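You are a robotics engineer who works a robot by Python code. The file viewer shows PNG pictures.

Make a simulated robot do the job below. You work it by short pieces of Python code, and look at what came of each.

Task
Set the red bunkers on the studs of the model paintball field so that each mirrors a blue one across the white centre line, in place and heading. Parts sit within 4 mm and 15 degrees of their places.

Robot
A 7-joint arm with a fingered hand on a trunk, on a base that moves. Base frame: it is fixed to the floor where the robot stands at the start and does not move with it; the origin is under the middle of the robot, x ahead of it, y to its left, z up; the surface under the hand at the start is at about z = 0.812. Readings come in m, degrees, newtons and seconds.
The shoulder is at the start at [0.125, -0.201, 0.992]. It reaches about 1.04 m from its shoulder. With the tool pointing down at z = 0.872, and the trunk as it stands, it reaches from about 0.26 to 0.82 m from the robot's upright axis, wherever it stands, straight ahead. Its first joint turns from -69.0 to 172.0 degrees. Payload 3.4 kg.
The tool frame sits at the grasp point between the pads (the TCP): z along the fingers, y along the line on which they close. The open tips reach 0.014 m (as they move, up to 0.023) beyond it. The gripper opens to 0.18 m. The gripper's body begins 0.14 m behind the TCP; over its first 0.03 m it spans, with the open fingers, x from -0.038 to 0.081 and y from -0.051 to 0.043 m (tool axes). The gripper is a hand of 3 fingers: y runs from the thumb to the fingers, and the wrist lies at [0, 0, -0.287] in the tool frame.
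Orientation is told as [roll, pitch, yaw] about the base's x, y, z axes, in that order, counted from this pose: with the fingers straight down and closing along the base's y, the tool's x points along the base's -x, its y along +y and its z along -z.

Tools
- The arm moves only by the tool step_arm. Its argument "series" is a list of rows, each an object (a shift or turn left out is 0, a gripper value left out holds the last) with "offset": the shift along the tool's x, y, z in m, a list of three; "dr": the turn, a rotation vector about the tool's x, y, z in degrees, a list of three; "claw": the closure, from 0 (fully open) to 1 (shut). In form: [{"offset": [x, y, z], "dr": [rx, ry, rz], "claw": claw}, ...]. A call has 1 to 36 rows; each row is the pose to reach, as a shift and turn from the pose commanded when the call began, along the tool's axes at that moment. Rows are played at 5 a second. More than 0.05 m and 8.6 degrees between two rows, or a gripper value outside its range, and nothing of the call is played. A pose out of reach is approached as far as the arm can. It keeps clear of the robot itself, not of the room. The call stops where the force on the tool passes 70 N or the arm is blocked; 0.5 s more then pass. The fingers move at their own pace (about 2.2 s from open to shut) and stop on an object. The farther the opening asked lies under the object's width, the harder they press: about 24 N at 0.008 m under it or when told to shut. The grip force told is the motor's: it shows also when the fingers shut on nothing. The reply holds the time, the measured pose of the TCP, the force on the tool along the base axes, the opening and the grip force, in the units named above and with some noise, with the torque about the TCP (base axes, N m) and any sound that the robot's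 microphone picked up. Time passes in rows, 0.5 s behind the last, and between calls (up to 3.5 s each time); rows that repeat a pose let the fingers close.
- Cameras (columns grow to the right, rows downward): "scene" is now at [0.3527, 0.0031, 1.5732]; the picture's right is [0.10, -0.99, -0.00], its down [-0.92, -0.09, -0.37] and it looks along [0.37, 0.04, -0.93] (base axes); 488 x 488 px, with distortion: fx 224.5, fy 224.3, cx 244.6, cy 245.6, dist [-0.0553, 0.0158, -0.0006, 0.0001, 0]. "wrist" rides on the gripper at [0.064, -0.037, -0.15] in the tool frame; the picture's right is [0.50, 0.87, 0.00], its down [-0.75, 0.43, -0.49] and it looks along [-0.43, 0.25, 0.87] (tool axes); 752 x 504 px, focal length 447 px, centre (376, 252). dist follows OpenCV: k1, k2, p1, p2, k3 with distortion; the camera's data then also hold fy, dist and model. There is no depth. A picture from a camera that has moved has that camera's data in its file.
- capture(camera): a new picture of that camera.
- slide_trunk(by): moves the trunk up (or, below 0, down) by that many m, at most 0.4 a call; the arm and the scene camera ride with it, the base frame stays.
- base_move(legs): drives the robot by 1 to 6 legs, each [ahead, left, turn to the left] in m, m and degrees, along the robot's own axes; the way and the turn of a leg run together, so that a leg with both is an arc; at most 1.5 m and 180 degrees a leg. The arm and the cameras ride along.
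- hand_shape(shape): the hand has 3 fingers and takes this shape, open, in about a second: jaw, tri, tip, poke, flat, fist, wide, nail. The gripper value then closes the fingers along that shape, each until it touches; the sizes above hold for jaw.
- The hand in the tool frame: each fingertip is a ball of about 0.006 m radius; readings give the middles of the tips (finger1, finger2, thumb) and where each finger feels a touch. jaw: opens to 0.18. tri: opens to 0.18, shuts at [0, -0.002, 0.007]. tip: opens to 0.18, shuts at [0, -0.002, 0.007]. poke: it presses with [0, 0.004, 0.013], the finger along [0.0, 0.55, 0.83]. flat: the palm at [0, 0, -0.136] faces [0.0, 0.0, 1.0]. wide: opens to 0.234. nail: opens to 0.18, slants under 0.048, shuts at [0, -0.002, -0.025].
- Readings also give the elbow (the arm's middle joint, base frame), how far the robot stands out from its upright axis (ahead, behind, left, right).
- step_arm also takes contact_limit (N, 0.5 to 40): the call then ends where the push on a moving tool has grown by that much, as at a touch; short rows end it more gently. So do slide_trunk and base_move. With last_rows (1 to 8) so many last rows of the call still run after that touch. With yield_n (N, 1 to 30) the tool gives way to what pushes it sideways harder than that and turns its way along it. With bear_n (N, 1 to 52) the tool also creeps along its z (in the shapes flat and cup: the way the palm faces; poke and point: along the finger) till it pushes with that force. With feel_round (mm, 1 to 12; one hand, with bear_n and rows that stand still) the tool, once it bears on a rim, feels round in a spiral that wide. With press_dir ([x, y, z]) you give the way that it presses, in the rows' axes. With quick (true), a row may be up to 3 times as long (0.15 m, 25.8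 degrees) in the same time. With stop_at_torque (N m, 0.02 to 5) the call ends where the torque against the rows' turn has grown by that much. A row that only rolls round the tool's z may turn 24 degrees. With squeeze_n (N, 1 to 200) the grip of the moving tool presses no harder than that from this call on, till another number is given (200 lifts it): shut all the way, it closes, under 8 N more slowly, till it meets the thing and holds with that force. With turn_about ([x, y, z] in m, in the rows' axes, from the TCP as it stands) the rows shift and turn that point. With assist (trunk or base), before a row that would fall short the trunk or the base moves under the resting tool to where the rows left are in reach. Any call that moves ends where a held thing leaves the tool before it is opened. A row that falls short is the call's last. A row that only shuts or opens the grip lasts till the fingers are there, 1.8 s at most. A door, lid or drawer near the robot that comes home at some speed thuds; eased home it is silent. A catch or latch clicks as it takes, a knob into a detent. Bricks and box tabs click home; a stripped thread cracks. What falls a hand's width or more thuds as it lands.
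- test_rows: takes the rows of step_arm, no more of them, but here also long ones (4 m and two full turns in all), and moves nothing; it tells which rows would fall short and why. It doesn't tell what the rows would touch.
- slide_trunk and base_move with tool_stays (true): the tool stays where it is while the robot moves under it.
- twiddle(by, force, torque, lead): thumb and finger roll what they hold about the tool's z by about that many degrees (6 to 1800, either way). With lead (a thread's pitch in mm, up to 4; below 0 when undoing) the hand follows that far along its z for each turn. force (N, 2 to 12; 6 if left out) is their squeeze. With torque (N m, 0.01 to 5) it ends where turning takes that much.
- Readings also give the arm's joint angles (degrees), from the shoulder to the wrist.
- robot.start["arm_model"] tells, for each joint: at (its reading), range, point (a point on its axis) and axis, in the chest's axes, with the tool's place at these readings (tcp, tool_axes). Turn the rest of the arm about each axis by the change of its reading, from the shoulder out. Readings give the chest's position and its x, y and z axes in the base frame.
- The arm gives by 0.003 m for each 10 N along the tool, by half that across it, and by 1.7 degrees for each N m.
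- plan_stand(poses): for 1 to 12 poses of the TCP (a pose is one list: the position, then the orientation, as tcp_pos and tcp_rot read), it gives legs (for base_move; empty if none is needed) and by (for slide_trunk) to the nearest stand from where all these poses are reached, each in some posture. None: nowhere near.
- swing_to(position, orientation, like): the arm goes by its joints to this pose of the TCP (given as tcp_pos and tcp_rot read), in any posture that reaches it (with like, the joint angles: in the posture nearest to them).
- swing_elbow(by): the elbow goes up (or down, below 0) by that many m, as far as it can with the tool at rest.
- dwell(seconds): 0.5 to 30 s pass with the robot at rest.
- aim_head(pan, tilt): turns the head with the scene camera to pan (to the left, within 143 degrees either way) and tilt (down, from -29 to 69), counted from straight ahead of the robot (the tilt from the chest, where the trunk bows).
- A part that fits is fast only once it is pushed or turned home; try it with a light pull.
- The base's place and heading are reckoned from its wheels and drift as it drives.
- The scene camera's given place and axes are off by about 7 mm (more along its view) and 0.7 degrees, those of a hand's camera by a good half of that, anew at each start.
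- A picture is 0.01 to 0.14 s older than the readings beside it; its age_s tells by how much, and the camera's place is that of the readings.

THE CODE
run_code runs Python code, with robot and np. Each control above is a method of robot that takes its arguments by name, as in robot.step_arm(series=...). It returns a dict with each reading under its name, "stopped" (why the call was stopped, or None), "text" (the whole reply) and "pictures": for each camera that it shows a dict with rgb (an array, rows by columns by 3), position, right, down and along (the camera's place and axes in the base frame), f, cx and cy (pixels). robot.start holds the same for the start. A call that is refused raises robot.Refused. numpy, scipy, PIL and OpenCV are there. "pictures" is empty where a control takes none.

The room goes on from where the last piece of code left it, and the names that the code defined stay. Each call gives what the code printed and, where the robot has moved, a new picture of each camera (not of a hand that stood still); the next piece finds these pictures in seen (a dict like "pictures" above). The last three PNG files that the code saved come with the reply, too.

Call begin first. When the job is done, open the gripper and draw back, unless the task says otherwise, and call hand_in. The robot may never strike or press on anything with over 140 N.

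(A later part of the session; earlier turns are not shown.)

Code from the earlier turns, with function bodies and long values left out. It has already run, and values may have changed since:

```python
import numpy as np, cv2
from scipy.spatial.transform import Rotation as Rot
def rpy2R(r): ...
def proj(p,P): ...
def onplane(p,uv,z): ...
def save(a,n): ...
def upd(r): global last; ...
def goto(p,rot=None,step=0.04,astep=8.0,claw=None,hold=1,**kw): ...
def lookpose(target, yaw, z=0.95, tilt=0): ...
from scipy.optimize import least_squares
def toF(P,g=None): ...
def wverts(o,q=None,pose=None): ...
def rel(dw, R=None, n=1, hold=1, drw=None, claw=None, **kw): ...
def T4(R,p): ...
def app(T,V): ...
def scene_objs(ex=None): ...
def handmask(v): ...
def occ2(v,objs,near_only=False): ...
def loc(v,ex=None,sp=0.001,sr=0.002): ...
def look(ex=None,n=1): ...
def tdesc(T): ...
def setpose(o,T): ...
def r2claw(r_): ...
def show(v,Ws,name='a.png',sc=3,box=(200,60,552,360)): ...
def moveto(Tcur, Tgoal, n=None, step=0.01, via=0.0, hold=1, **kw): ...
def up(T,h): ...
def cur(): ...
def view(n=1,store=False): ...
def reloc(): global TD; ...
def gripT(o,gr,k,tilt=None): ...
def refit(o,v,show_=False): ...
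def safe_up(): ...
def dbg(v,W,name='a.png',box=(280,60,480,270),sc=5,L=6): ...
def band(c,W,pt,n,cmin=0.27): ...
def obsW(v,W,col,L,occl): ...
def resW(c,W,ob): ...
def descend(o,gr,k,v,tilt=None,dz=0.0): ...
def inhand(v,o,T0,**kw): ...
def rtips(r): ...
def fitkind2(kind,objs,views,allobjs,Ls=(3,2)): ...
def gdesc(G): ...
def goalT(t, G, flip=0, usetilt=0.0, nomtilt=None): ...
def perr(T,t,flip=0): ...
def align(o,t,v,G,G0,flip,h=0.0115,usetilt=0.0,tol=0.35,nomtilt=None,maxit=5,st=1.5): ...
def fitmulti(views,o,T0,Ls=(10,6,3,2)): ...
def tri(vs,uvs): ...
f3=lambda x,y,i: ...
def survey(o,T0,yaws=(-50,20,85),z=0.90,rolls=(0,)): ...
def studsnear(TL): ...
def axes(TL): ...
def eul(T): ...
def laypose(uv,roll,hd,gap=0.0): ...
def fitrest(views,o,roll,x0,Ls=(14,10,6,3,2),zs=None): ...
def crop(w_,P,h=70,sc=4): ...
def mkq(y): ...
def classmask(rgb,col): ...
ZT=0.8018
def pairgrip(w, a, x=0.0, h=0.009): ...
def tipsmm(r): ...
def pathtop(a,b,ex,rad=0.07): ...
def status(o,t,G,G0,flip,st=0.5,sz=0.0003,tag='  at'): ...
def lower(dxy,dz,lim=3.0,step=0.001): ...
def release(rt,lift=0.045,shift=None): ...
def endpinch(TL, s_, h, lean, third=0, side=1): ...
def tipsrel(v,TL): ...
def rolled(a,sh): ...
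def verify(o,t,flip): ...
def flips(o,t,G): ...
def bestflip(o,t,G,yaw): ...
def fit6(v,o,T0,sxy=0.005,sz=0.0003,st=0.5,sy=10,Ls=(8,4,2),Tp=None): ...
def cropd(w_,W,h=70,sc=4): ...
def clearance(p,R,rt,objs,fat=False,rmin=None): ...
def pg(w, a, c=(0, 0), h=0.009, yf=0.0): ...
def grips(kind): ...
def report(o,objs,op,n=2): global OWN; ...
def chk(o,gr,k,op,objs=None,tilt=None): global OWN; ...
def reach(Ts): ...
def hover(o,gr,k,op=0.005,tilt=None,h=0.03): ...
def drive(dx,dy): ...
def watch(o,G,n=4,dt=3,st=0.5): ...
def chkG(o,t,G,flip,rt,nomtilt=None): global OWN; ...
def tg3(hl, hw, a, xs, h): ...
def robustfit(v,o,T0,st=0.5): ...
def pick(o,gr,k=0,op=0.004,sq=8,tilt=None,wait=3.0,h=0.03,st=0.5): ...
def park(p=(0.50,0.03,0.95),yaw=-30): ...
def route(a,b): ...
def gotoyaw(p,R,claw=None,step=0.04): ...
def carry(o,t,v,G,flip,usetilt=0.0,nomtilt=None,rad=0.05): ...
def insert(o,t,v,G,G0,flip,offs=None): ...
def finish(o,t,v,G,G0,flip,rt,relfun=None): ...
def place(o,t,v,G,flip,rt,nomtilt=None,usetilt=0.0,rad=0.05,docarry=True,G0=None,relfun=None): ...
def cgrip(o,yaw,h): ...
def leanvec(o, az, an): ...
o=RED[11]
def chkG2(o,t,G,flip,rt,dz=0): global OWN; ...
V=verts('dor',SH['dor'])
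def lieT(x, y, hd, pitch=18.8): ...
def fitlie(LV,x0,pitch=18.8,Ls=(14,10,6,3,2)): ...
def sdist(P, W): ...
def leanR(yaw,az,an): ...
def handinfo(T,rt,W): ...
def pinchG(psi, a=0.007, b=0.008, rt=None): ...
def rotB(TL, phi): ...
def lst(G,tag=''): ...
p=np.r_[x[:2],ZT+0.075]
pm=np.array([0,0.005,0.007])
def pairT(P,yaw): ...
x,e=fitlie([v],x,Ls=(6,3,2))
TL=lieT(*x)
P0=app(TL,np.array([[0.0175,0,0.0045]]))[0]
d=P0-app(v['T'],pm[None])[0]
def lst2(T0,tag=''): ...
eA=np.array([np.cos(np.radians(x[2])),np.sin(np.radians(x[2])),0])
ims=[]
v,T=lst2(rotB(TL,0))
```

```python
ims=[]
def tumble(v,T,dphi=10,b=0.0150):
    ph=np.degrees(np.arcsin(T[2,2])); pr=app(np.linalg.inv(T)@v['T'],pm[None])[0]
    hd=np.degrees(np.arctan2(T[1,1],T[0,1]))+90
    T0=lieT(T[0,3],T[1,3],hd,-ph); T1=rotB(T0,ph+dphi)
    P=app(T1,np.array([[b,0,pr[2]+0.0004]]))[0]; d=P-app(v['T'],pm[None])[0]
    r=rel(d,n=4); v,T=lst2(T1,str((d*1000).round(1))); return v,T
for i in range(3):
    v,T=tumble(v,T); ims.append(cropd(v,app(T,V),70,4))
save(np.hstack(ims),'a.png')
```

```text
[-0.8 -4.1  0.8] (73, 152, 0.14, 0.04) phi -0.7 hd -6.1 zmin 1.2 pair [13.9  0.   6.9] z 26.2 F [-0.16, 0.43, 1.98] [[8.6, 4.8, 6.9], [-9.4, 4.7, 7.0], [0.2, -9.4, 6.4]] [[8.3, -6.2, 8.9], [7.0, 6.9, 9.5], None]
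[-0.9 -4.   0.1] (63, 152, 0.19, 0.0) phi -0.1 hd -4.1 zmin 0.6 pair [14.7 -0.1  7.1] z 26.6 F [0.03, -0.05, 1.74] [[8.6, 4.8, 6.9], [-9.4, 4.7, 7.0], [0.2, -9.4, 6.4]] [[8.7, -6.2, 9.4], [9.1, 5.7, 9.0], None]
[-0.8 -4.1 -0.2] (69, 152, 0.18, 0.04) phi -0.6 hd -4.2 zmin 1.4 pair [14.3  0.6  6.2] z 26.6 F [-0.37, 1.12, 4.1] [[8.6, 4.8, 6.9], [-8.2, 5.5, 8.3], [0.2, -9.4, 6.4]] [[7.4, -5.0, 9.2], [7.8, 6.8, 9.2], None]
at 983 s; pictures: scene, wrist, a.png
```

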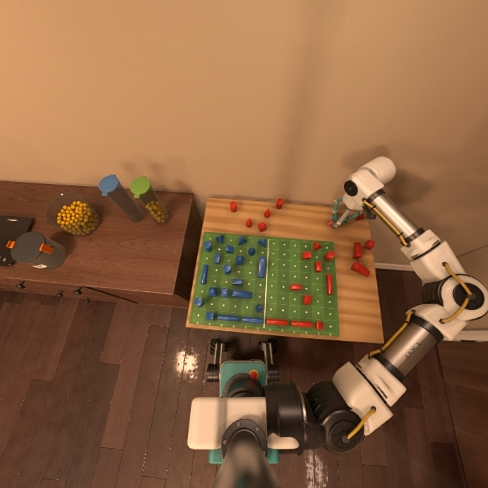

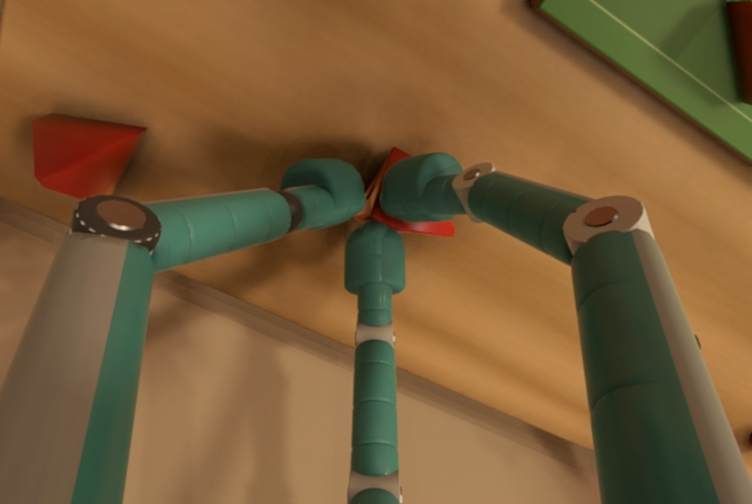

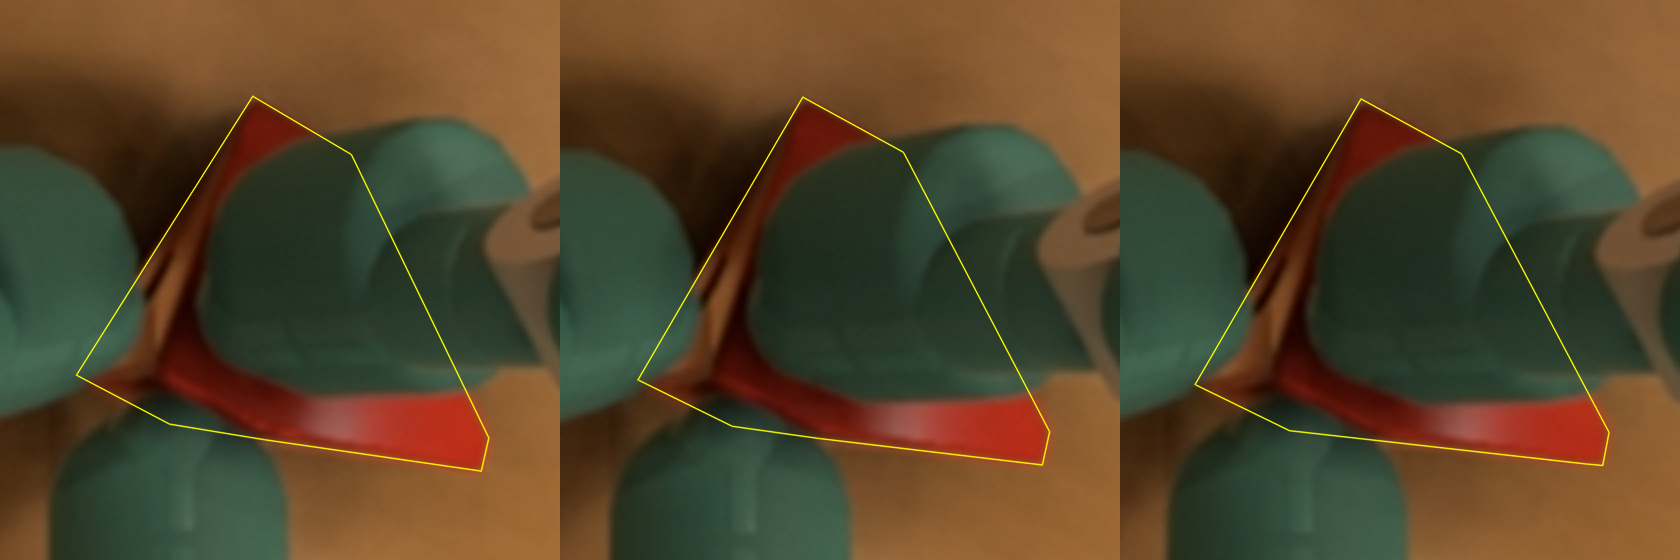

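```python
r=rel([0,0,0.022],n=8); hd=np.degrees(np.arctan2(T[1,1],T[0,1]))+90
v=look(o,2); x,e=fitlie([v],[T[0,3],T[1,3],hd],Ls=(10,6,3,2)); TL=lieT(*x); print(x.round(4),e); ims=[cropd(v,app(TL,V),70,4)]
r=upd(robot.step_arm(series=[{'claw':r2claw(0.008)}]*4)); v=look(o); print(tipsmm(v['r']))
pm=np.array([0,0.0042,0.007]); PB=np.array([[0.0205,0,0.0012]])
for it in range(3):
    P0=app(TL,PB)[0]; r=moveto(v['T'],pairT(P0+[0,0,0.004],x[2]-90),step=0.006,via=0.002 if it else 0); v=look(o,2); x,e=fitlie([v],x,Ls=(6,3,2)); TL=lieT(*x)
    d=app(TL,PB)[0]-app(v['T'],pm[None])[0]; print(x.round(4),e,(d*1000).round(1))
    if np.hypot(*d[:2])<0.0008: break
r=lower(d[:2]*0.5,-d[2]+0.003,lim=1.5,step=0.001)
v,T=lst2(TL); ims.append(cropd(v,app(T,V),70,4)); save(np.hstack(ims),'a.png')
```

```text
[ 0.7413 -0.165  83.1863] (48, 0.12)
[[4.7, 3.5, 6.8], [-3.9, 3.1, 7.2], [0.0, -4.4, 7.4]]
[ 0.741  -0.1647 83.4979] (40, 0.17) [-0.4  0.2 -5.3]
  lower: stopped in row 5: the force on the tool changed by as much as was asked; the commanded pose now lies on the row's line, as far along as the tool got [-0.4, 0.8, 1.4] []
 (39, 142, 0.13, -0.01) phi -21.8 hd -6.8 zmin -1.5 pair [23.2 -0.6 -1.8] z 36.4 F [0.26, 0.13, 1.65] [[3.6, 2.7, 6.6], [-4.1, 2.9, 7.0], [0.0, -4.4, 7.4]] []
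at 990 s; pictures: scene, wrist, a.png
```

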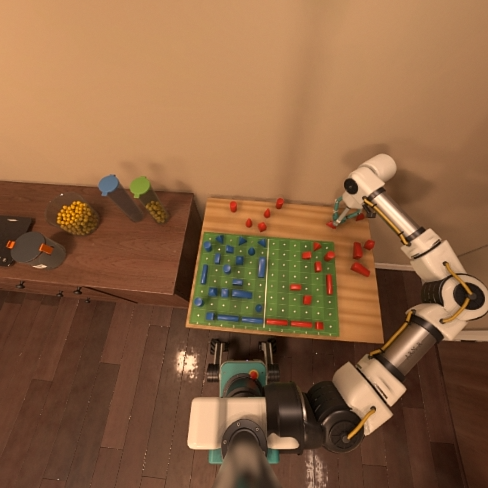

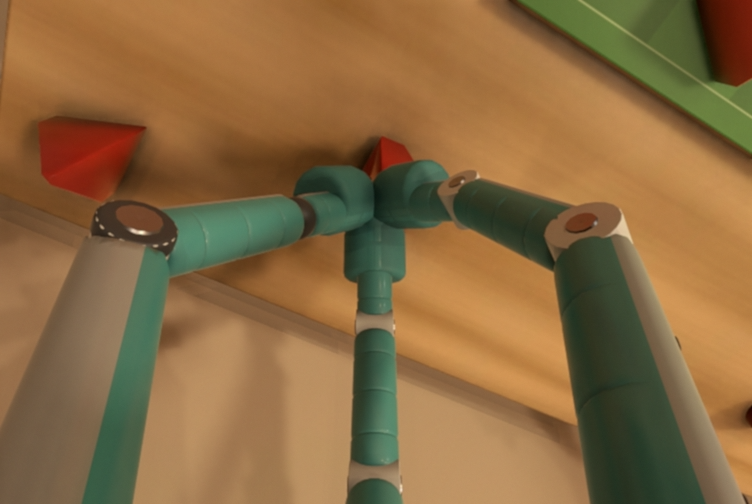

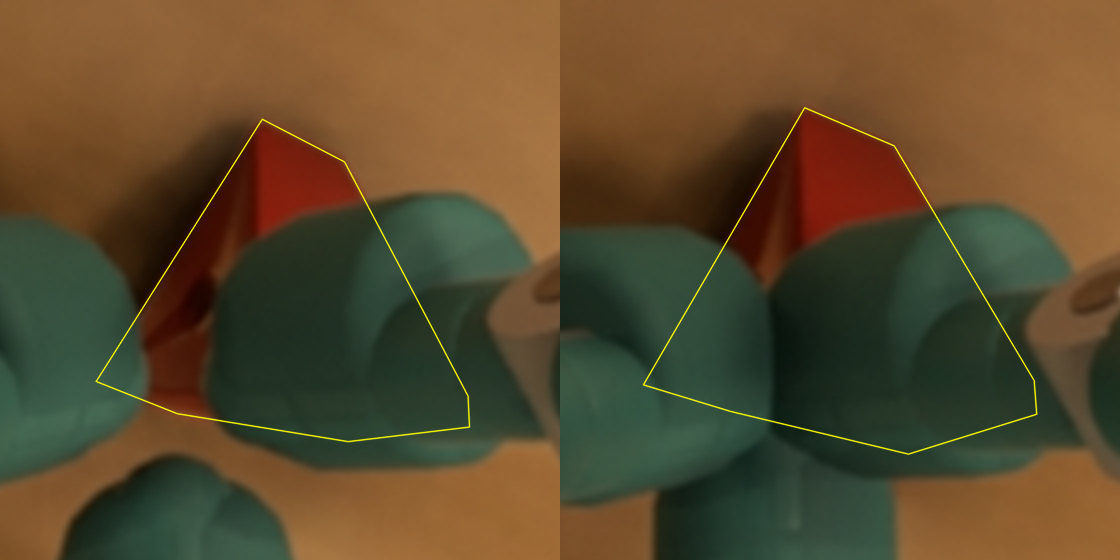

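```python
eA=np.array([np.cos(np.radians(x[2])),np.sin(np.radians(x[2])),0]); ims=[]
def arcP(ph,a=1.0,b=23.5):
    p=np.radians(ph)
    if ph<0: A,B,x0=a-11.8,b+10.5,0
    else: A,B,x0=a,b+10.5,-11.8
    return np.array([x0+A*np.cos(p)-B*np.sin(p),A*np.sin(p)+B*np.cos(p)])/1000
def fitphi(v,T0):
    hd=np.degrees(np.arctan2(T0[1,1],T0[0,1]))+90; ph=np.degrees(np.arcsin(T0[2,2])); y=np.array([T0[0,3],T0[1,3],hd,-ph]); y0=y.copy()
    for L in (12,8,5,3,2):
        ob=obsW(v,app(lieT(*y),V),'r',L,occ2(v,[],True))
        if ob is None: return T0,None
        so=least_squares(lambda y: np.r_[resW(v['cam'],app(lieT(*y),V),ob),(y-y0)/[0.004,0.004,4,10]],y,loss='soft_l1',f_scale=0.7,x_scale=[0.001,0.001,2,2]); y=so.x
    return lieT(*y),(int(np.sum(np.abs(so.fun)<0.8)),round(float(np.median(np.abs(so.fun))),2))
def tstep(ph0,ph1,T,F):
    d=arcP(ph1)-arcP(ph0); dz=d[1]+np.clip((F-2.0)*0.0004,-0.0008,0.0008)
    r=rel(eA*d[0]+[0,0,dz],n=4); v=look(o,2); phm=np.degrees(np.arcsin(T[2,2])); T,e=fitphi(v,rotB(T,phm+ph1-ph0)); F=v['r']['mean force'][2]
    print(ph1,e,'phi',np.degrees(np.arcsin(T[2,2])).round(1),'pair',(app(np.linalg.inv(T)@v['T'],pm[None])[0]*1000).round(1),'z',((app(v['T'],pm[None])[0,2]-ZT)*1000).round(1),v['r']['mean force'],tipsmm(v['r']))
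    ims.append(cropd(v,app(T,V),70,4)); return v,T,F
T=TL; F=1.65; ph=-18.8
for p1 in (-9,0,8):
    v,T,F=tstep(ph,p1,T,F); ph=p1
save(np.hstack(ims),'a.png')
```

```text
-9 (34, 0.16) phi -15.1 pair [22.7  1.  -3.4] z 36.0 [-0.63, 0.08, 1.47] [[3.6, 2.7, 6.6], [-3.5, 3.7, 7.5], [0.0, -4.4, 7.4]]
0 (32, 0.25) phi -3.0 pair [23.9  0.9 -0.9] z 35.0 [-0.46, -0.05, 2.58] [[3.6, 2.7, 6.6], [-3.6, 2.3, 7.1], [0.0, -4.4, 7.4]]
8 (38, 0.11) phi 9.6 pair [25.5  0.3  1.9] z 35.8 [0.46, 0.03, 1.52] [[3.6, 2.7, 6.6], [-3.6, 2.3, 7.1], [0.0, -4.4, 7.4]]
at 995 s; pictures: scene, wrist, a.png
```

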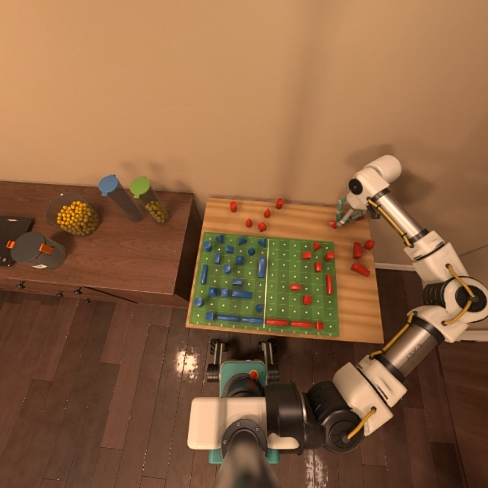

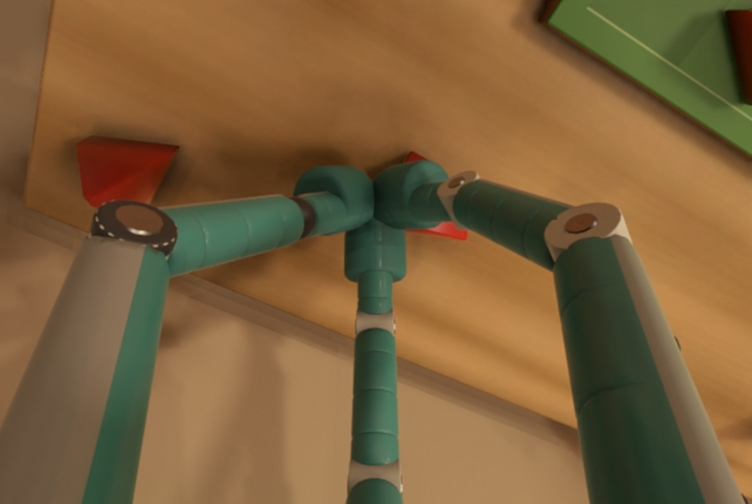

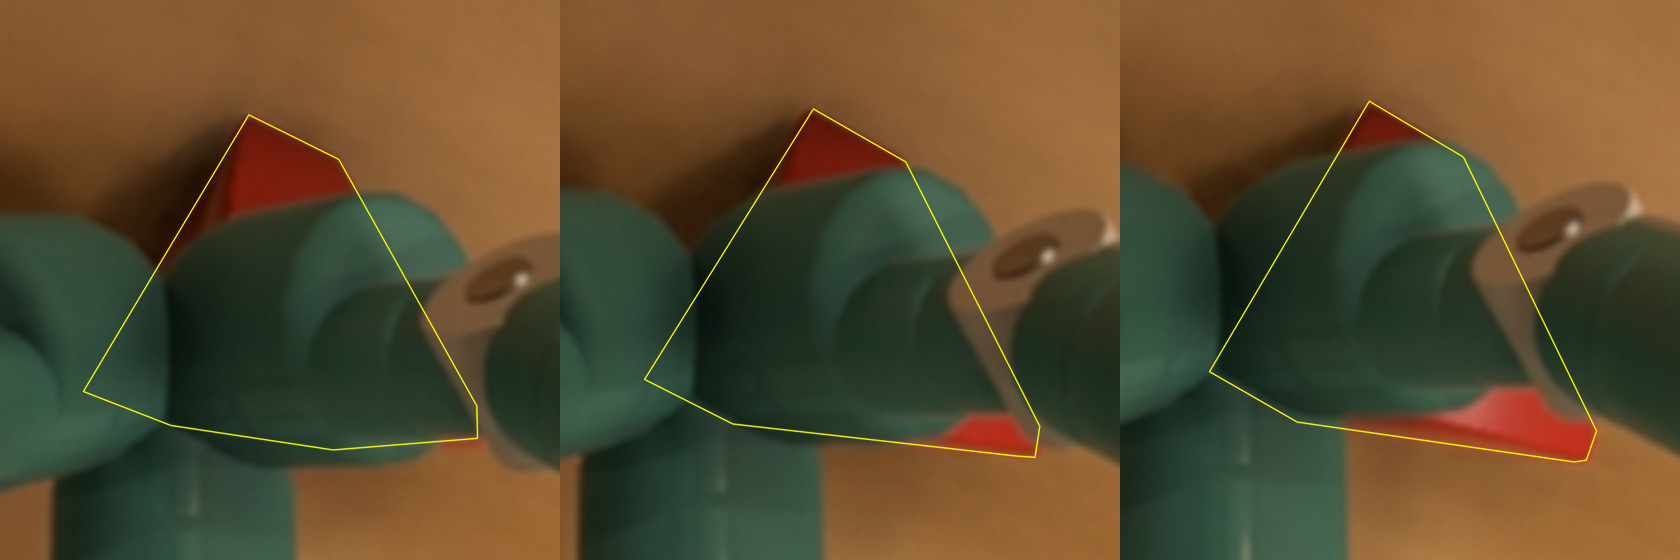

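```python
ims=[]
def tstep2(T,dphi,fx,F):
    ph=np.degrees(np.arcsin(T[2,2])); d=arcP(ph+dphi,2,25.5)-arcP(ph,2,25.5); dz=d[1]+np.clip((F-1.5)*0.0003,-0.0004,0.0006)
    r=rel(eA*d[0]*fx+[0,0,dz],n=4); v=look(o,2); T1=rotB(T,ph+dphi); T1[:3,3]-=eA*d[0]*(1-fx); T,e=fitphi(v,T1); F=v['r']['mean force'][2]
    print(e,'phi',np.degrees(np.arcsin(T[2,2])).round(1),'pair',(app(np.linalg.inv(T)@v['T'],pm[None])[0]*1000).round(1),'z',((app(v['T'],pm[None])[0,2]-ZT)*1000).round(1),v['r']['mean force'],tipsmm(v['r']))
    ims.append(cropd(v,app(T,V),70,4)); return v,T,F
for fx in (0.9,0.7,0.6):
    v,T,F=tstep2(T,9,fx,F)
save(np.hstack(ims),'a.png')
```

```text
(24, 0.06) phi 19.0 pair [25.1  0.8  2. ] z 34.3 [1.07, -0.67, 2.69] [[3.6, 2.7, 6.6], [-3.6, 2.3, 7.1], [0.0, -4.4, 7.4]]
(22, 0.08) phi 29.4 pair [24.6  1.3  3.4] z 32.3 [-0.14, -1.23, 2.59] [[3.6, 2.7, 6.6], [-3.6, 2.3, 7.1], [0.0, -4.4, 7.4]]
(17, 0.2) phi 42.7 pair [26.   2.4  2.6] z 28.6 [0.25, -1.63, 1.45] [[3.5, 2.9, 6.9], [-3.1, 3.0, 6.8], [0.0, -4.4, 7.4]]
at 1001 s; pictures: scene, wrist, a.png
```

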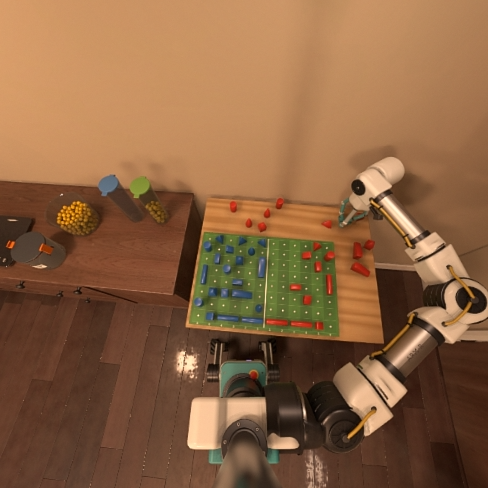

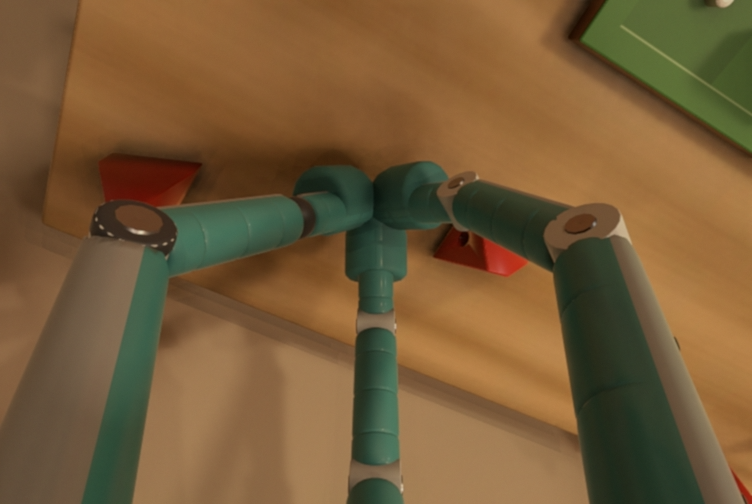

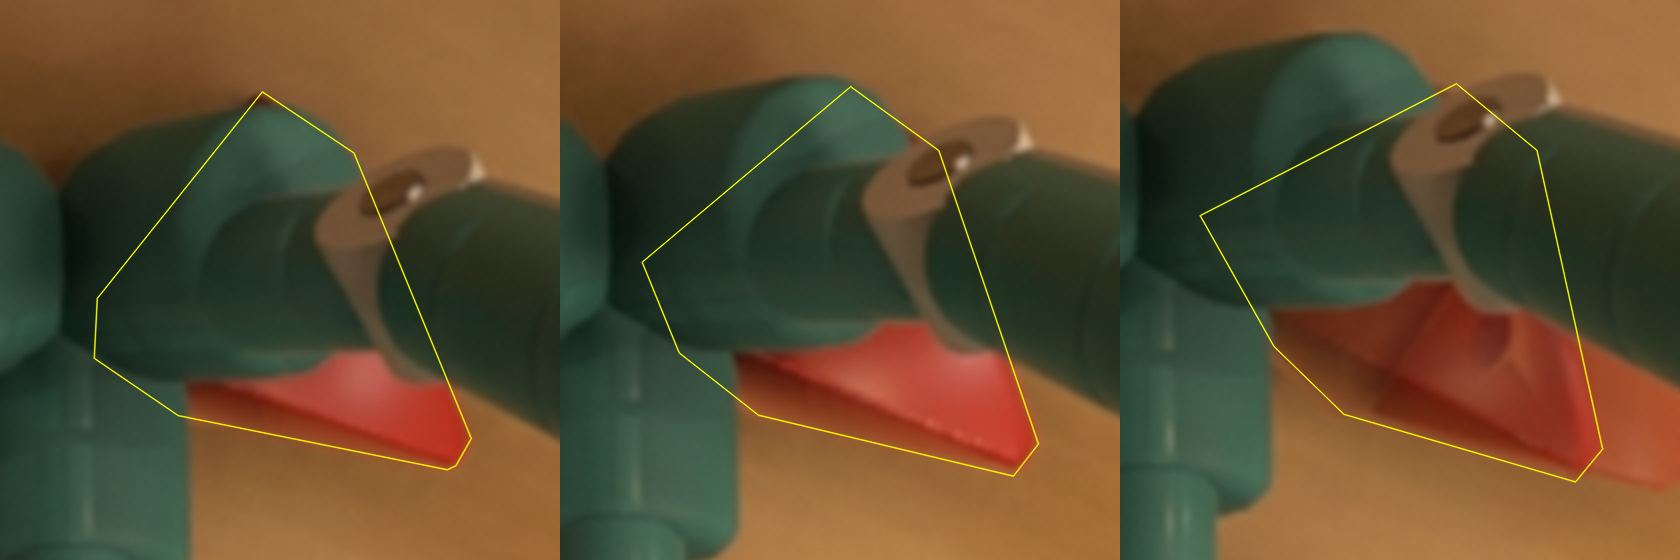

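```python
r=rel([0,0,0.025],n=4); r=rel(eA*0.035,n=3,claw=r2claw(0.022))
v=look(o,2); m=(v['rgb'][...,0].astype(float)>2.6*v['rgb'][...,1])&(v['rgb'][...,0]>60); 
u0=proj(v['cam'],T[:3,3]+eA*0.02); yy,xx=np.nonzero(m); k_=np.hypot(xx-u0[0],yy-u0[1])<70; p0=onplane(v['cam'],np.array([xx[k_].mean(),yy[k_].mean()]),ZT+0.012); print(p0)
best=max([fitlie([v],[p0[0]-0.013*np.cos(np.radians(h)),p0[1]-0.013*np.sin(np.radians(h)),h]) for h in (60,85,110)],key=lambda a:a[1][0]); x,e=best; TL=lieT(*x); print(x.round(4),e,toF(TL[:3,3])); o['pose'][:2]=x[:2]
save(cropd(v,app(TL,V),70,4),'a.png')
```

```text
[ 0.74116639 -0.14015985  0.8138    ]
[ 0.7415 -0.1444 83.6612] (87, 0.2) [ 0.26126827 -0.25551631  0.81555167]
at 1004 s; pictures: scene, wrist, a.png
```

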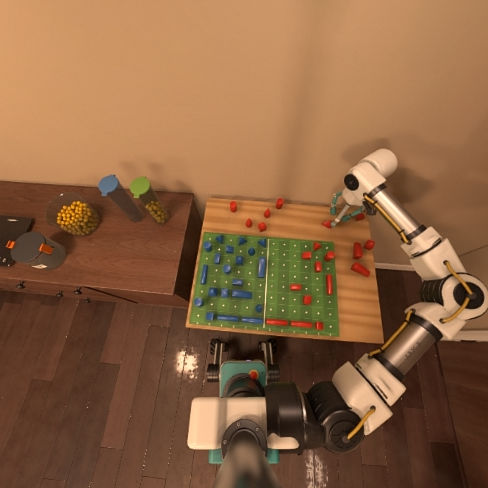

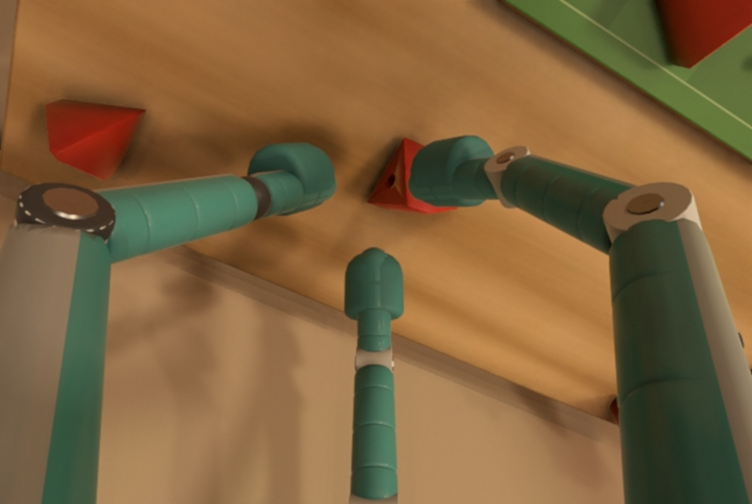

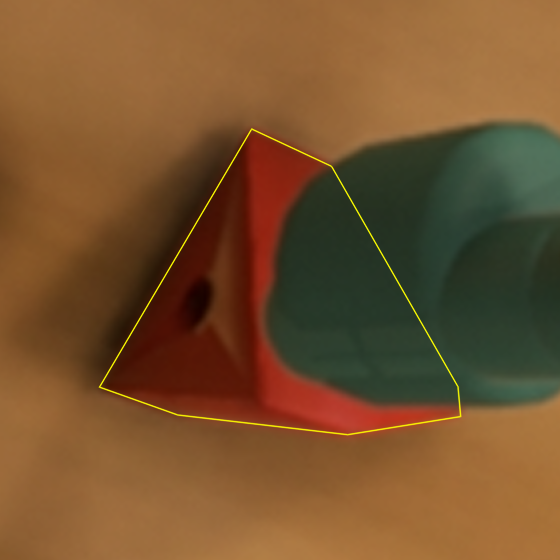

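```python
ims=[]; eA=np.array([np.cos(np.radians(x[2])),np.sin(np.radians(x[2])),0])
r=upd(robot.step_arm(series=[{'claw':r2claw(0.009)}]*4)); v=look(o); print(tipsmm(v['r']))
pm=np.array([0,0.0045,0.007]); PB=np.array([[0.0195,0,0.0020]])
for it in range(3):
    P0=app(TL,PB)[0]; r=moveto(v['T'],pairT(P0+[0,0,0.005],x[2]-90),step=0.006,via=0.002 if it else 0); v=look(o,2); x,e=fitlie([v],x,Ls=(4,3,2)); TL=lieT(*x)
    d=app(TL,PB)[0]-app(v['T'],pm[None])[0]; print(x.round(4),e,(d*1000).round(1))
    if np.hypot(*d[:2])<0.0008: break
r=lower(d[:2]*0.5,-d[2]+0.003,lim=1.5,step=0.001)
def rep(T0,tag=''):
    v=look(o,2); T,e=fitphi(v,T0); Q=np.linalg.inv(T)@v['T']; pr=app(Q,pm[None])[0]*1000
    print(tag,e,'phi',np.degrees(np.arcsin(T[2,2])).round(1),'pair',pr.round(1),'z',((app(v['T'],pm[None])[0,2]-ZT)*1000).round(1),v['r']['mean force'],tipsmm(v['r']),[None if a is None else (app(Q,np.array([a]))[0]*1000).round(1).tolist() for a in (v['r'].get('touch') or [])])
    ims.append(cropd(v,app(T,V),70,4)); return v,T,pr,v['r']['mean force'][2]
v,T,pr,F=rep(TL); save(np.hstack(ims),'a.png')
```

```text
[[7.7, 3.5, 7.0], [-8.3, 4.4, 7.6], [-0.1, -9.6, 7.1]]
[ 0.7418 -0.1462 82.5305] (36, 0.17) [-0.4 -0.6 -3.6]
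  lower: None [0.4, 0.0, 0.8] []
 (51, 0.15) phi -20.6 pair [16.3  0.5  2.8] z 29.2 [-0.15, -0.1, 0.82] [[8.0, 5.2, 6.8], [-8.3, 4.4, 7.6], [-0.1, -9.6, 7.1]] [[12.8, -2.6, 3.7], [13.7, 3.2, 3.6], None]
at 1010 s; pictures: scene, wrist, a.png
```

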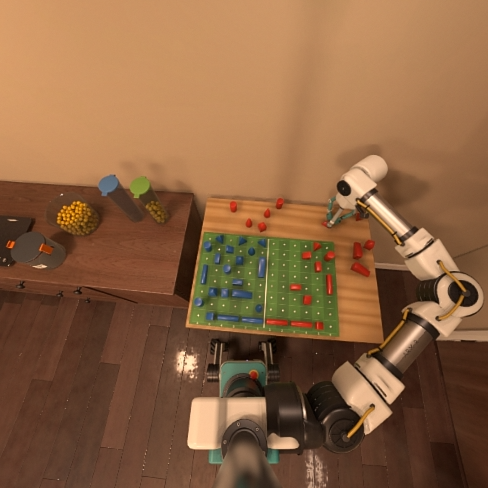

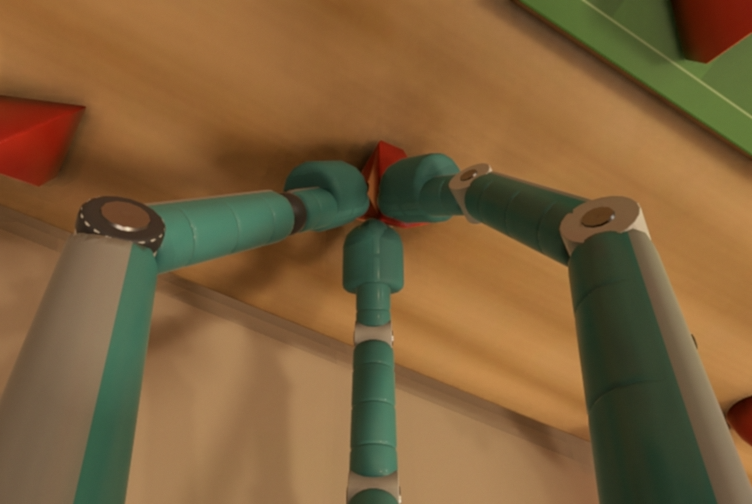

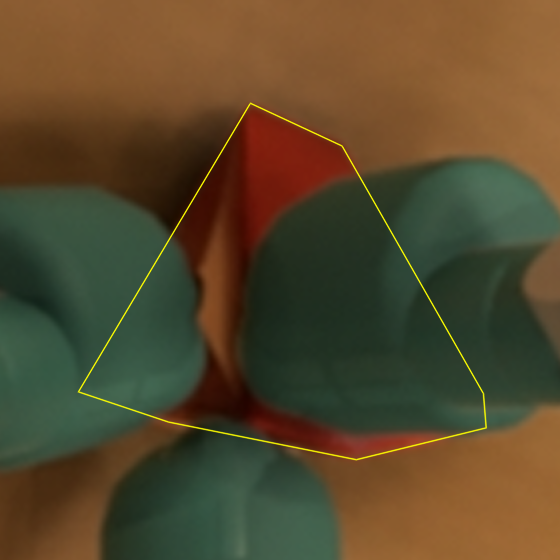

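```python
ims=[]; T=TL.copy(); Gi=np.linalg.inv(T)@v['T']; Gi[0,3]-=0.0007
for ph in (-9,1,11):
    T1=rotB(TL,ph); r=moveto(v['T'],T1@Gi,n=5); v,T,pr,F=rep(T1,ph)
save(np.hstack(ims),'a.png')
```

```text
-9 (37, 0.39) phi -10.2 pair [18.  -0.5  3.3] z 29.5 [0.16, -0.29, 1.35] [[8.1, 3.5, 7.7], [-7.9, 3.2, 7.2], [-0.1, -9.6, 7.1]] [[14.7, -3.6, 3.0], [14.6, 3.9, 3.3], None]
1 (36, 0.38) phi -2.4 pair [16.7  0.1  2.3] z 27.6 [-0.48, 0.22, 2.4] [[7.4, 5.5, 7.7], [-7.5, 4.9, 8.5], [-0.1, -9.6, 7.1]] [[12.6, -4.0, 3.7], [13.6, 4.5, 2.8], None]
11 (36, 0.28) phi 7.8 pair [16.5  0.4  3.1] z 27.2 [-0.31, -0.28, 2.32] [[8.2, 5.3, 7.3], [-8.4, 5.2, 7.0], [-0.1, -9.6, 7.1]] [[14.2, -3.7, 5.3], [14.2, 4.6, 3.3], None]
at 1017 s; pictures: scene, wrist, a.png
```

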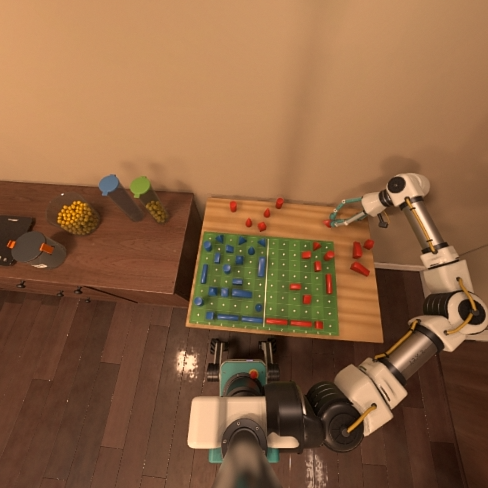

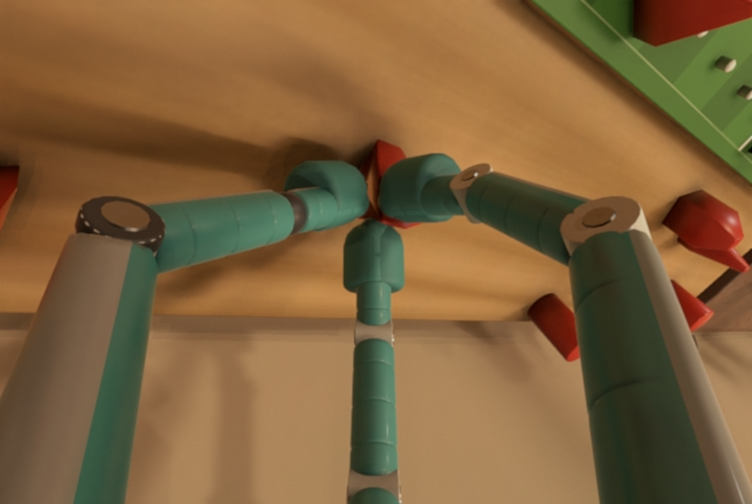

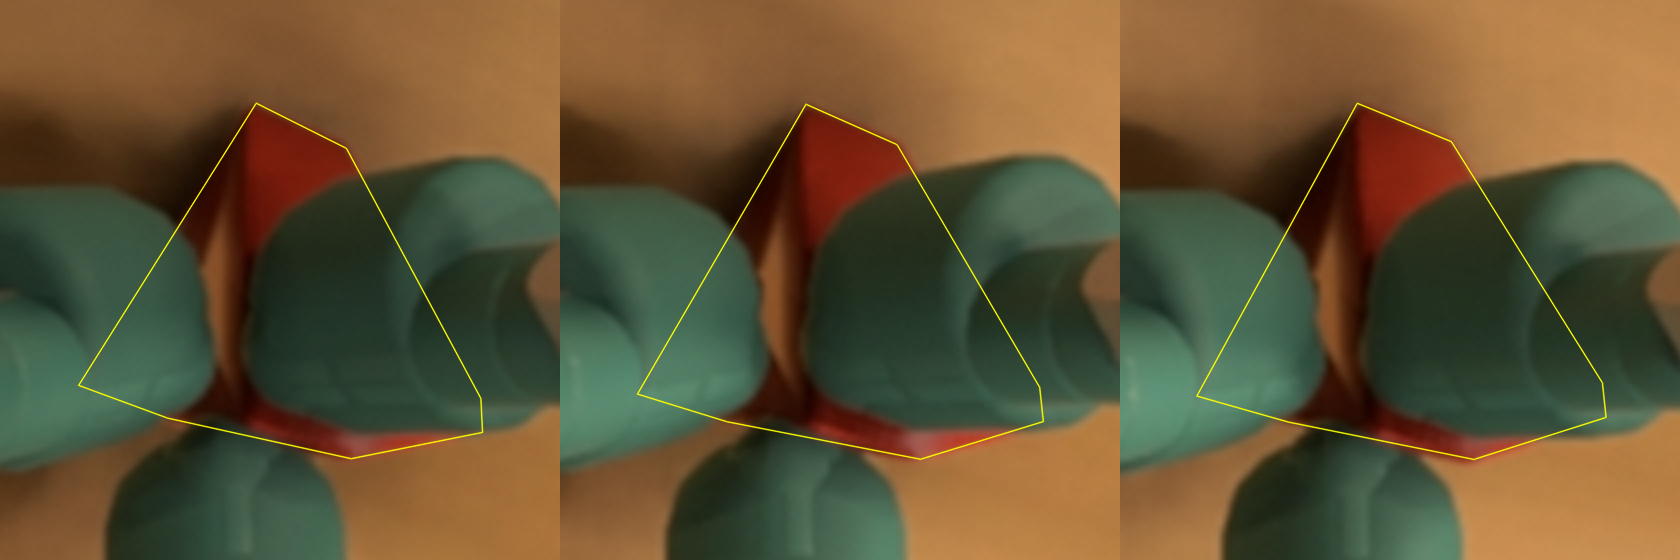

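```python
ims=[]
def toolat(Tp,a,b,lean):
    P=app(Tp,np.array([[b/1000,0,a/1000]]))[0]; R=leanR(x[2]-90,x[2]+180,lean); return T4(R,P-R@pm)
for ph,ln,a in ((19,34,3.3),(28,37,3.7)):
    T1=rotB(TL,ph); r=moveto(v['T'],toolat(T1,a,16.6,ln),n=5); v,T,pr,F=rep(T1,ph)
    print('   B0 shift',((app(T,np.array([[-0.0105,0,0]]))-app(TL,np.array([[-0.0105,0,0]])))[0]*1000).round(1))
save(np.hstack(ims),'a.png')
```

```text
19 (40, 0.55) phi 23.6 pair [17.8 -0.7  3.1] z 27.2 [-0.13, -0.21, 1.8] [[8.4, 4.2, 6.6], [-8.2, 4.7, 7.0], [-0.1, -9.6, 7.1]] [[12.4, -4.3, 6.4], [13.6, 2.9, 4.7], None]
   B0 shift [ 1.3  2.  -3.8]
28 (42, 0.39) phi 29.3 pair [17.8 -0.4  1.9] z 25.6 [1.05, -0.96, 2.5] [[8.1, 4.5, 6.6], [-8.3, 4.8, 7.6], [-0.1, -9.6, 7.1]] [[11.8, -5.2, 5.0], [11.3, 5.0, 3.7], None]
   B0 shift [ 0.4  2.7 -3.8]
at 1021 s; pictures: scene, wrist, a.png
```

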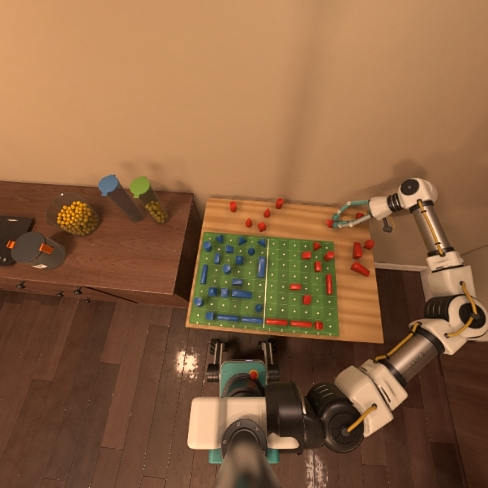

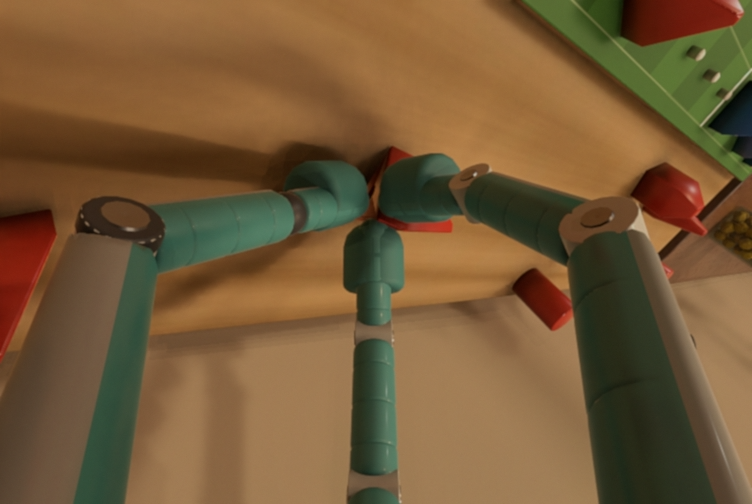

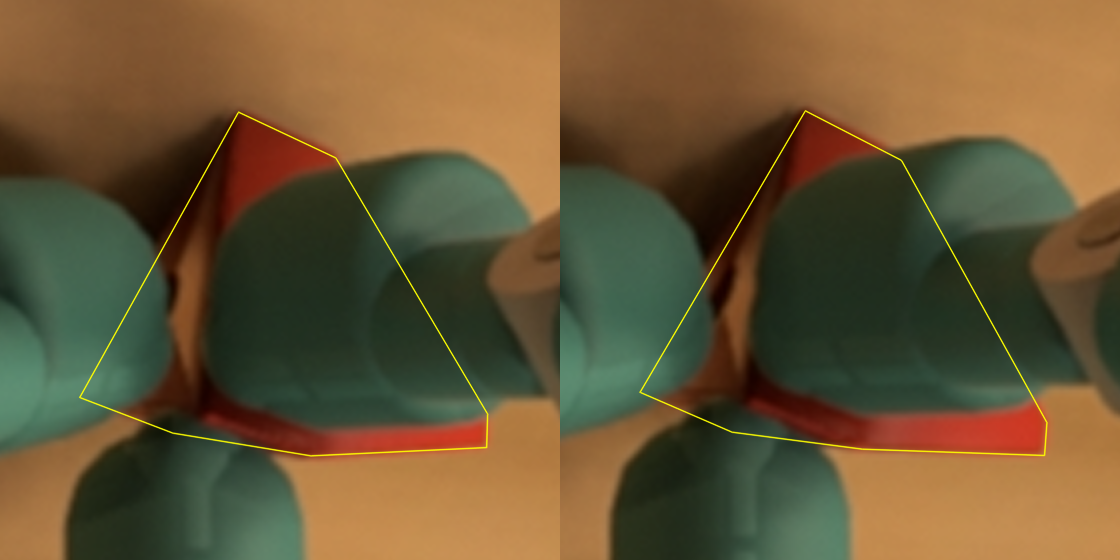

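```python
Tc=v['T']; P0=app(Tc,pm[None])[0]; rows=[]
ph0=28.5; base=arcP(ph0,2.8,17.2)
seq=[(36,17.5,37),(44,17.8,36),(52,17.8,35),(60,17.8,33),(68,18,31),(74,19.5,29)]
for ph,b,ln in seq:
    d=arcP(ph,2.8+(ph-ph0)*0.03,b)-base; P=P0+eA*d[0]+[0,0,d[1]]; R=leanR(x[2]-90,x[2]+180,ln); D=np.linalg.inv(Tc)@T4(R,P-R@pm)
    rows.append({'offset':D[:3,3].tolist(),'dr':np.degrees(Rot.from_matrix(D[:3,:3]).as_rotvec()).tolist()}); print(ph,((app(T4(R,P-R@pm),v['tips'])[:,2]-ZT)*1000).round(1))
for s in (0.005,0.011):
    D=np.linalg.inv(Tc)@T4(R,P-eA*s+[0,0,s*0.15]-R@pm); rows.append({'offset':D[:3,3].tolist(),'dr':rows[-1]['dr']})
r=upd(robot.step_arm(series=rows+[rows[-1]])); print(r['text'])
```

```text
36 [24.7 24.  15.8]
44 [22.9 22.2 14.2]
52 [20.4 19.8 11.9]
60 [17.6 17.   9.5]
68 [14.6 13.9  6.9]
74 [12.5 11.8  5.3]
time: 1023.1
tcp_pos: [0.7358, -0.1942, 0.8198]
tcp_rot: [29.1, -0.2, -7.1]
force: [0.4, -0.1, 0.5]
moment: [0.03, -0.04, -0.02]
finger_gap: 0.0059
finger_force: 0.0
shape: tip
fingertips: [[0.0078, 0.0038, 0.0066], [-0.007, 0.0037, 0.0069], [-0.0001, -0.0096, 0.0071]]
joint angles: [117.5, 60.9, -97.7, 71.2, 122.1, -85.1, -73.1]
elbow: [0.3486, -0.3009, 1.0761]
joints allow a turn about the tool's z of: [260.0, -100.0]
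trunk travel left (down, up): [-0.15, 0.392]
robot x, y, heading: [0.0312, 0.2184, -0.1]
stands out: [0.759, 0.284, 0.266, 0.609]
chest position: [0.1203, 0.2159, 1.0443]
chest axes: [[0.961, 0.0021, -0.2765], [-0.0005, 1.0, 0.0059], [0.2765, -0.0056, 0.961]]
head pan, tilt: [-0.1, 68.0]
at 1023 s; pictures: scene, wrist
```

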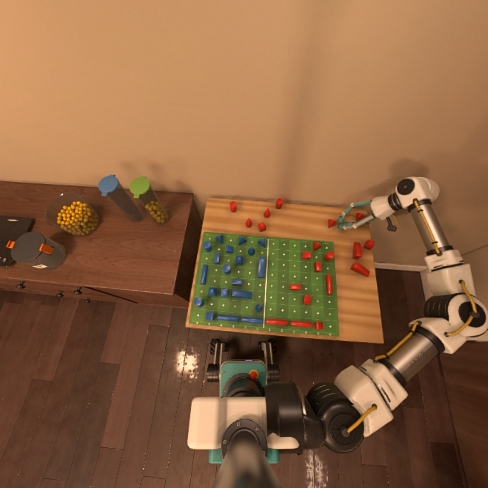

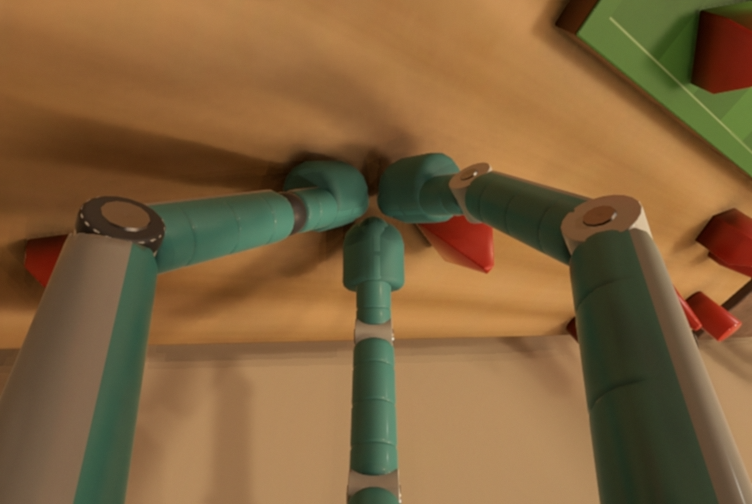

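```python
r=rel([0,0,0.06],n=5); pc=app(rotB(TL,90),np.zeros((1,3)))[0]
p,R=lookpose(np.r_[pc[:2],ZT],-40,0.885,0); r=goto(p,R,step=0.02,claw=0.6)
v=look(o,2); best=max([fitrest([v],o,0,[pc[0],pc[1]+dy,np.radians(h)]) for h in (-95,-65,-125) for dy in (0,0.008)],key=lambda a:a[1][0]); T,e=best; print(T[:3,3],e,np.degrees(np.arctan2(T[1,0],T[0,0])),toF(T[:3,3]))
setpose(o,T); save(cropd(v,wverts(o),70,4),'a.png')
```

```text
[ 0.74123354 -0.14793561  0.8018    ] (93, 0.14) -94.22859416096146 [ 0.26133833 -0.25901975  0.8018    ]
at 1027 s; pictures: scene, wrist, a.png
```

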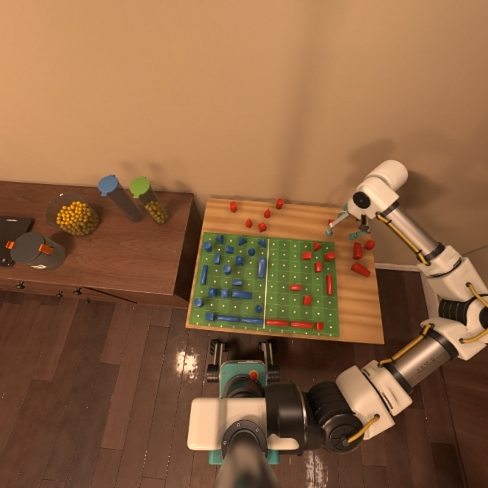

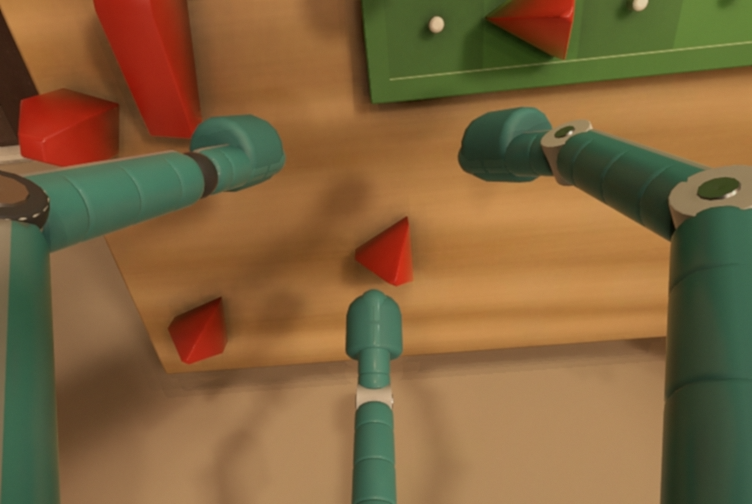

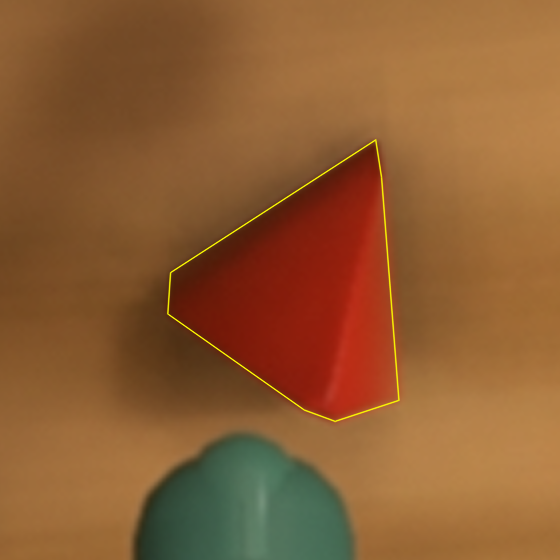

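```python
an=5.5; gr=(180,np.zeros(2),0.0163,0.0076+0.008*np.sin(np.radians(an)))
print(chk(o,gr,2,0.004,tilt=(0,an,0)))
v,G,ok=pick(o,gr,2,op=0.004,tilt=(0,an,0),sq=5)
G0=G.copy()
def mon(o,G,tag='',st=2.0):
    v=look(o); T,G,e=inhand(v,o,v['T']@G,sxy=0.002,sz=0.002,st=st,Ls=(5,3,2)); Q=np.linalg.inv(G)
    print(tag,gdesc(G),e,v['r']['finger_force'],'tips',(app(Q,v['tips'])*1000).round(1).tolist(),'touch',[None if a is None else (app(Q,np.array([a]))[0]*1000).round(1).tolist() for a in (v['r'].get('touch') or [])])
    return v,G,e
r=rel([0,0,-0.002],n=1)
for i in range(3):
    upd(robot.dwell(seconds=4)); v,G1,e=mon(o,G0,i)
```

```text
([3.0, -5.0, 56.0], (50.0, None, 35), 'every row is in reach')
  part 11 moved [-0.02 -0.35] -0.5 (82, 111, 0.04, 0.13) studs 7 lm 8 dp [ 0.9  1.4 -1. ]
  part 11 moved [0.24 0.01] -0.4 (56, 134, 0.05, 0.01) studs 4 lm 2 dp [ 1.5  3.3 -1.5]
  off [-0.6 -0.6 31.7] tips r [20.2 19.2 21. ]
  down: stop None off [ 1.2 -2.4  2.3] None
  part 11 moved [1.58 0.08] 1.9 (67, 154, 0.32, 0.48) studs 1 lm 1 dp [0.4 0.2 0.6]
  shut [[15.3, 7.9, 6.9], [-11.4, 8.5, 7.1], [0.3, -14.2, 7.3]] 4.9 [True, True, True]
  lower: stopped in row 5: the force on the tool changed by as much as was asked; the commanded pose now lies on the row's line, as far along as the tool got [-0.4, -0.1, 2.4] []
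  grip [ -1.5   0.4 -13.4] tilt 6.0 hd -149.1 (79, 160, 0.23, 0.48) [-0.12, 0.29, 2.09] dp [0.4 2.4 0.7]
  hold [ -2.1   0.2 -13.3] tilt 6.0 hd -148.7 (62, 160, 0.35, 0.31) [[14.3, 8.1, 7.3], [-13.1, 8.0, 7.4], [0.3, -14.2, 7.3]] 4.9
  hold [ -1.8   0.3 -13.3] tilt 5.7 hd -149.0 (63, 160, 0.29, 0.26) [[14.3, 8.1, 7.3], [-13.1, 8.0, 7.4], [0.3, -14.2, 7.3]] 5.0
  drift 0.34 OK
0 [ -2.1  -0.  -12.4] tilt 5.2 hd -147.6 (65, 161, 0.19, 0.19) 5.1 tips [[6.5, -13.8, 5.6], [-16.3, 1.3, 7.1], [6.5, 13.0, 4.4]] touch [[4.3, -9.7, 5.4], [-11.8, 0.9, 7.1], [3.9, 9.1, 4.8]]
1 [ -1.9  -0.2 -12.4] tilt 5.1 hd -149.2 (67, 161, 0.18, 0.19) 5.0 tips [[7.3, -13.1, 4.6], [-16.2, 0.4, 6.5], [6.3, 12.9, 4.4]] touch [[5.3, -9.4, 5.5], [-12.1, 0.3, 6.4], [3.7, 9.8, 5.4]]
2 [ -2.1  -0.6 -12.3] tilt 5.0 hd -148.7 (69, 161, 0.23, 0.23) 5.0 tips [[6.7, -13.5, 4.3], [-16.6, 0.2, 6.5], [5.9, 13.3, 4.5]] touch [[5.0, -10.7, 4.3], [-12.4, 0.8, 6.0], [4.5, 10.0, 4.6]]
at 1063 s; pictures: scene, wrist, a.png
```

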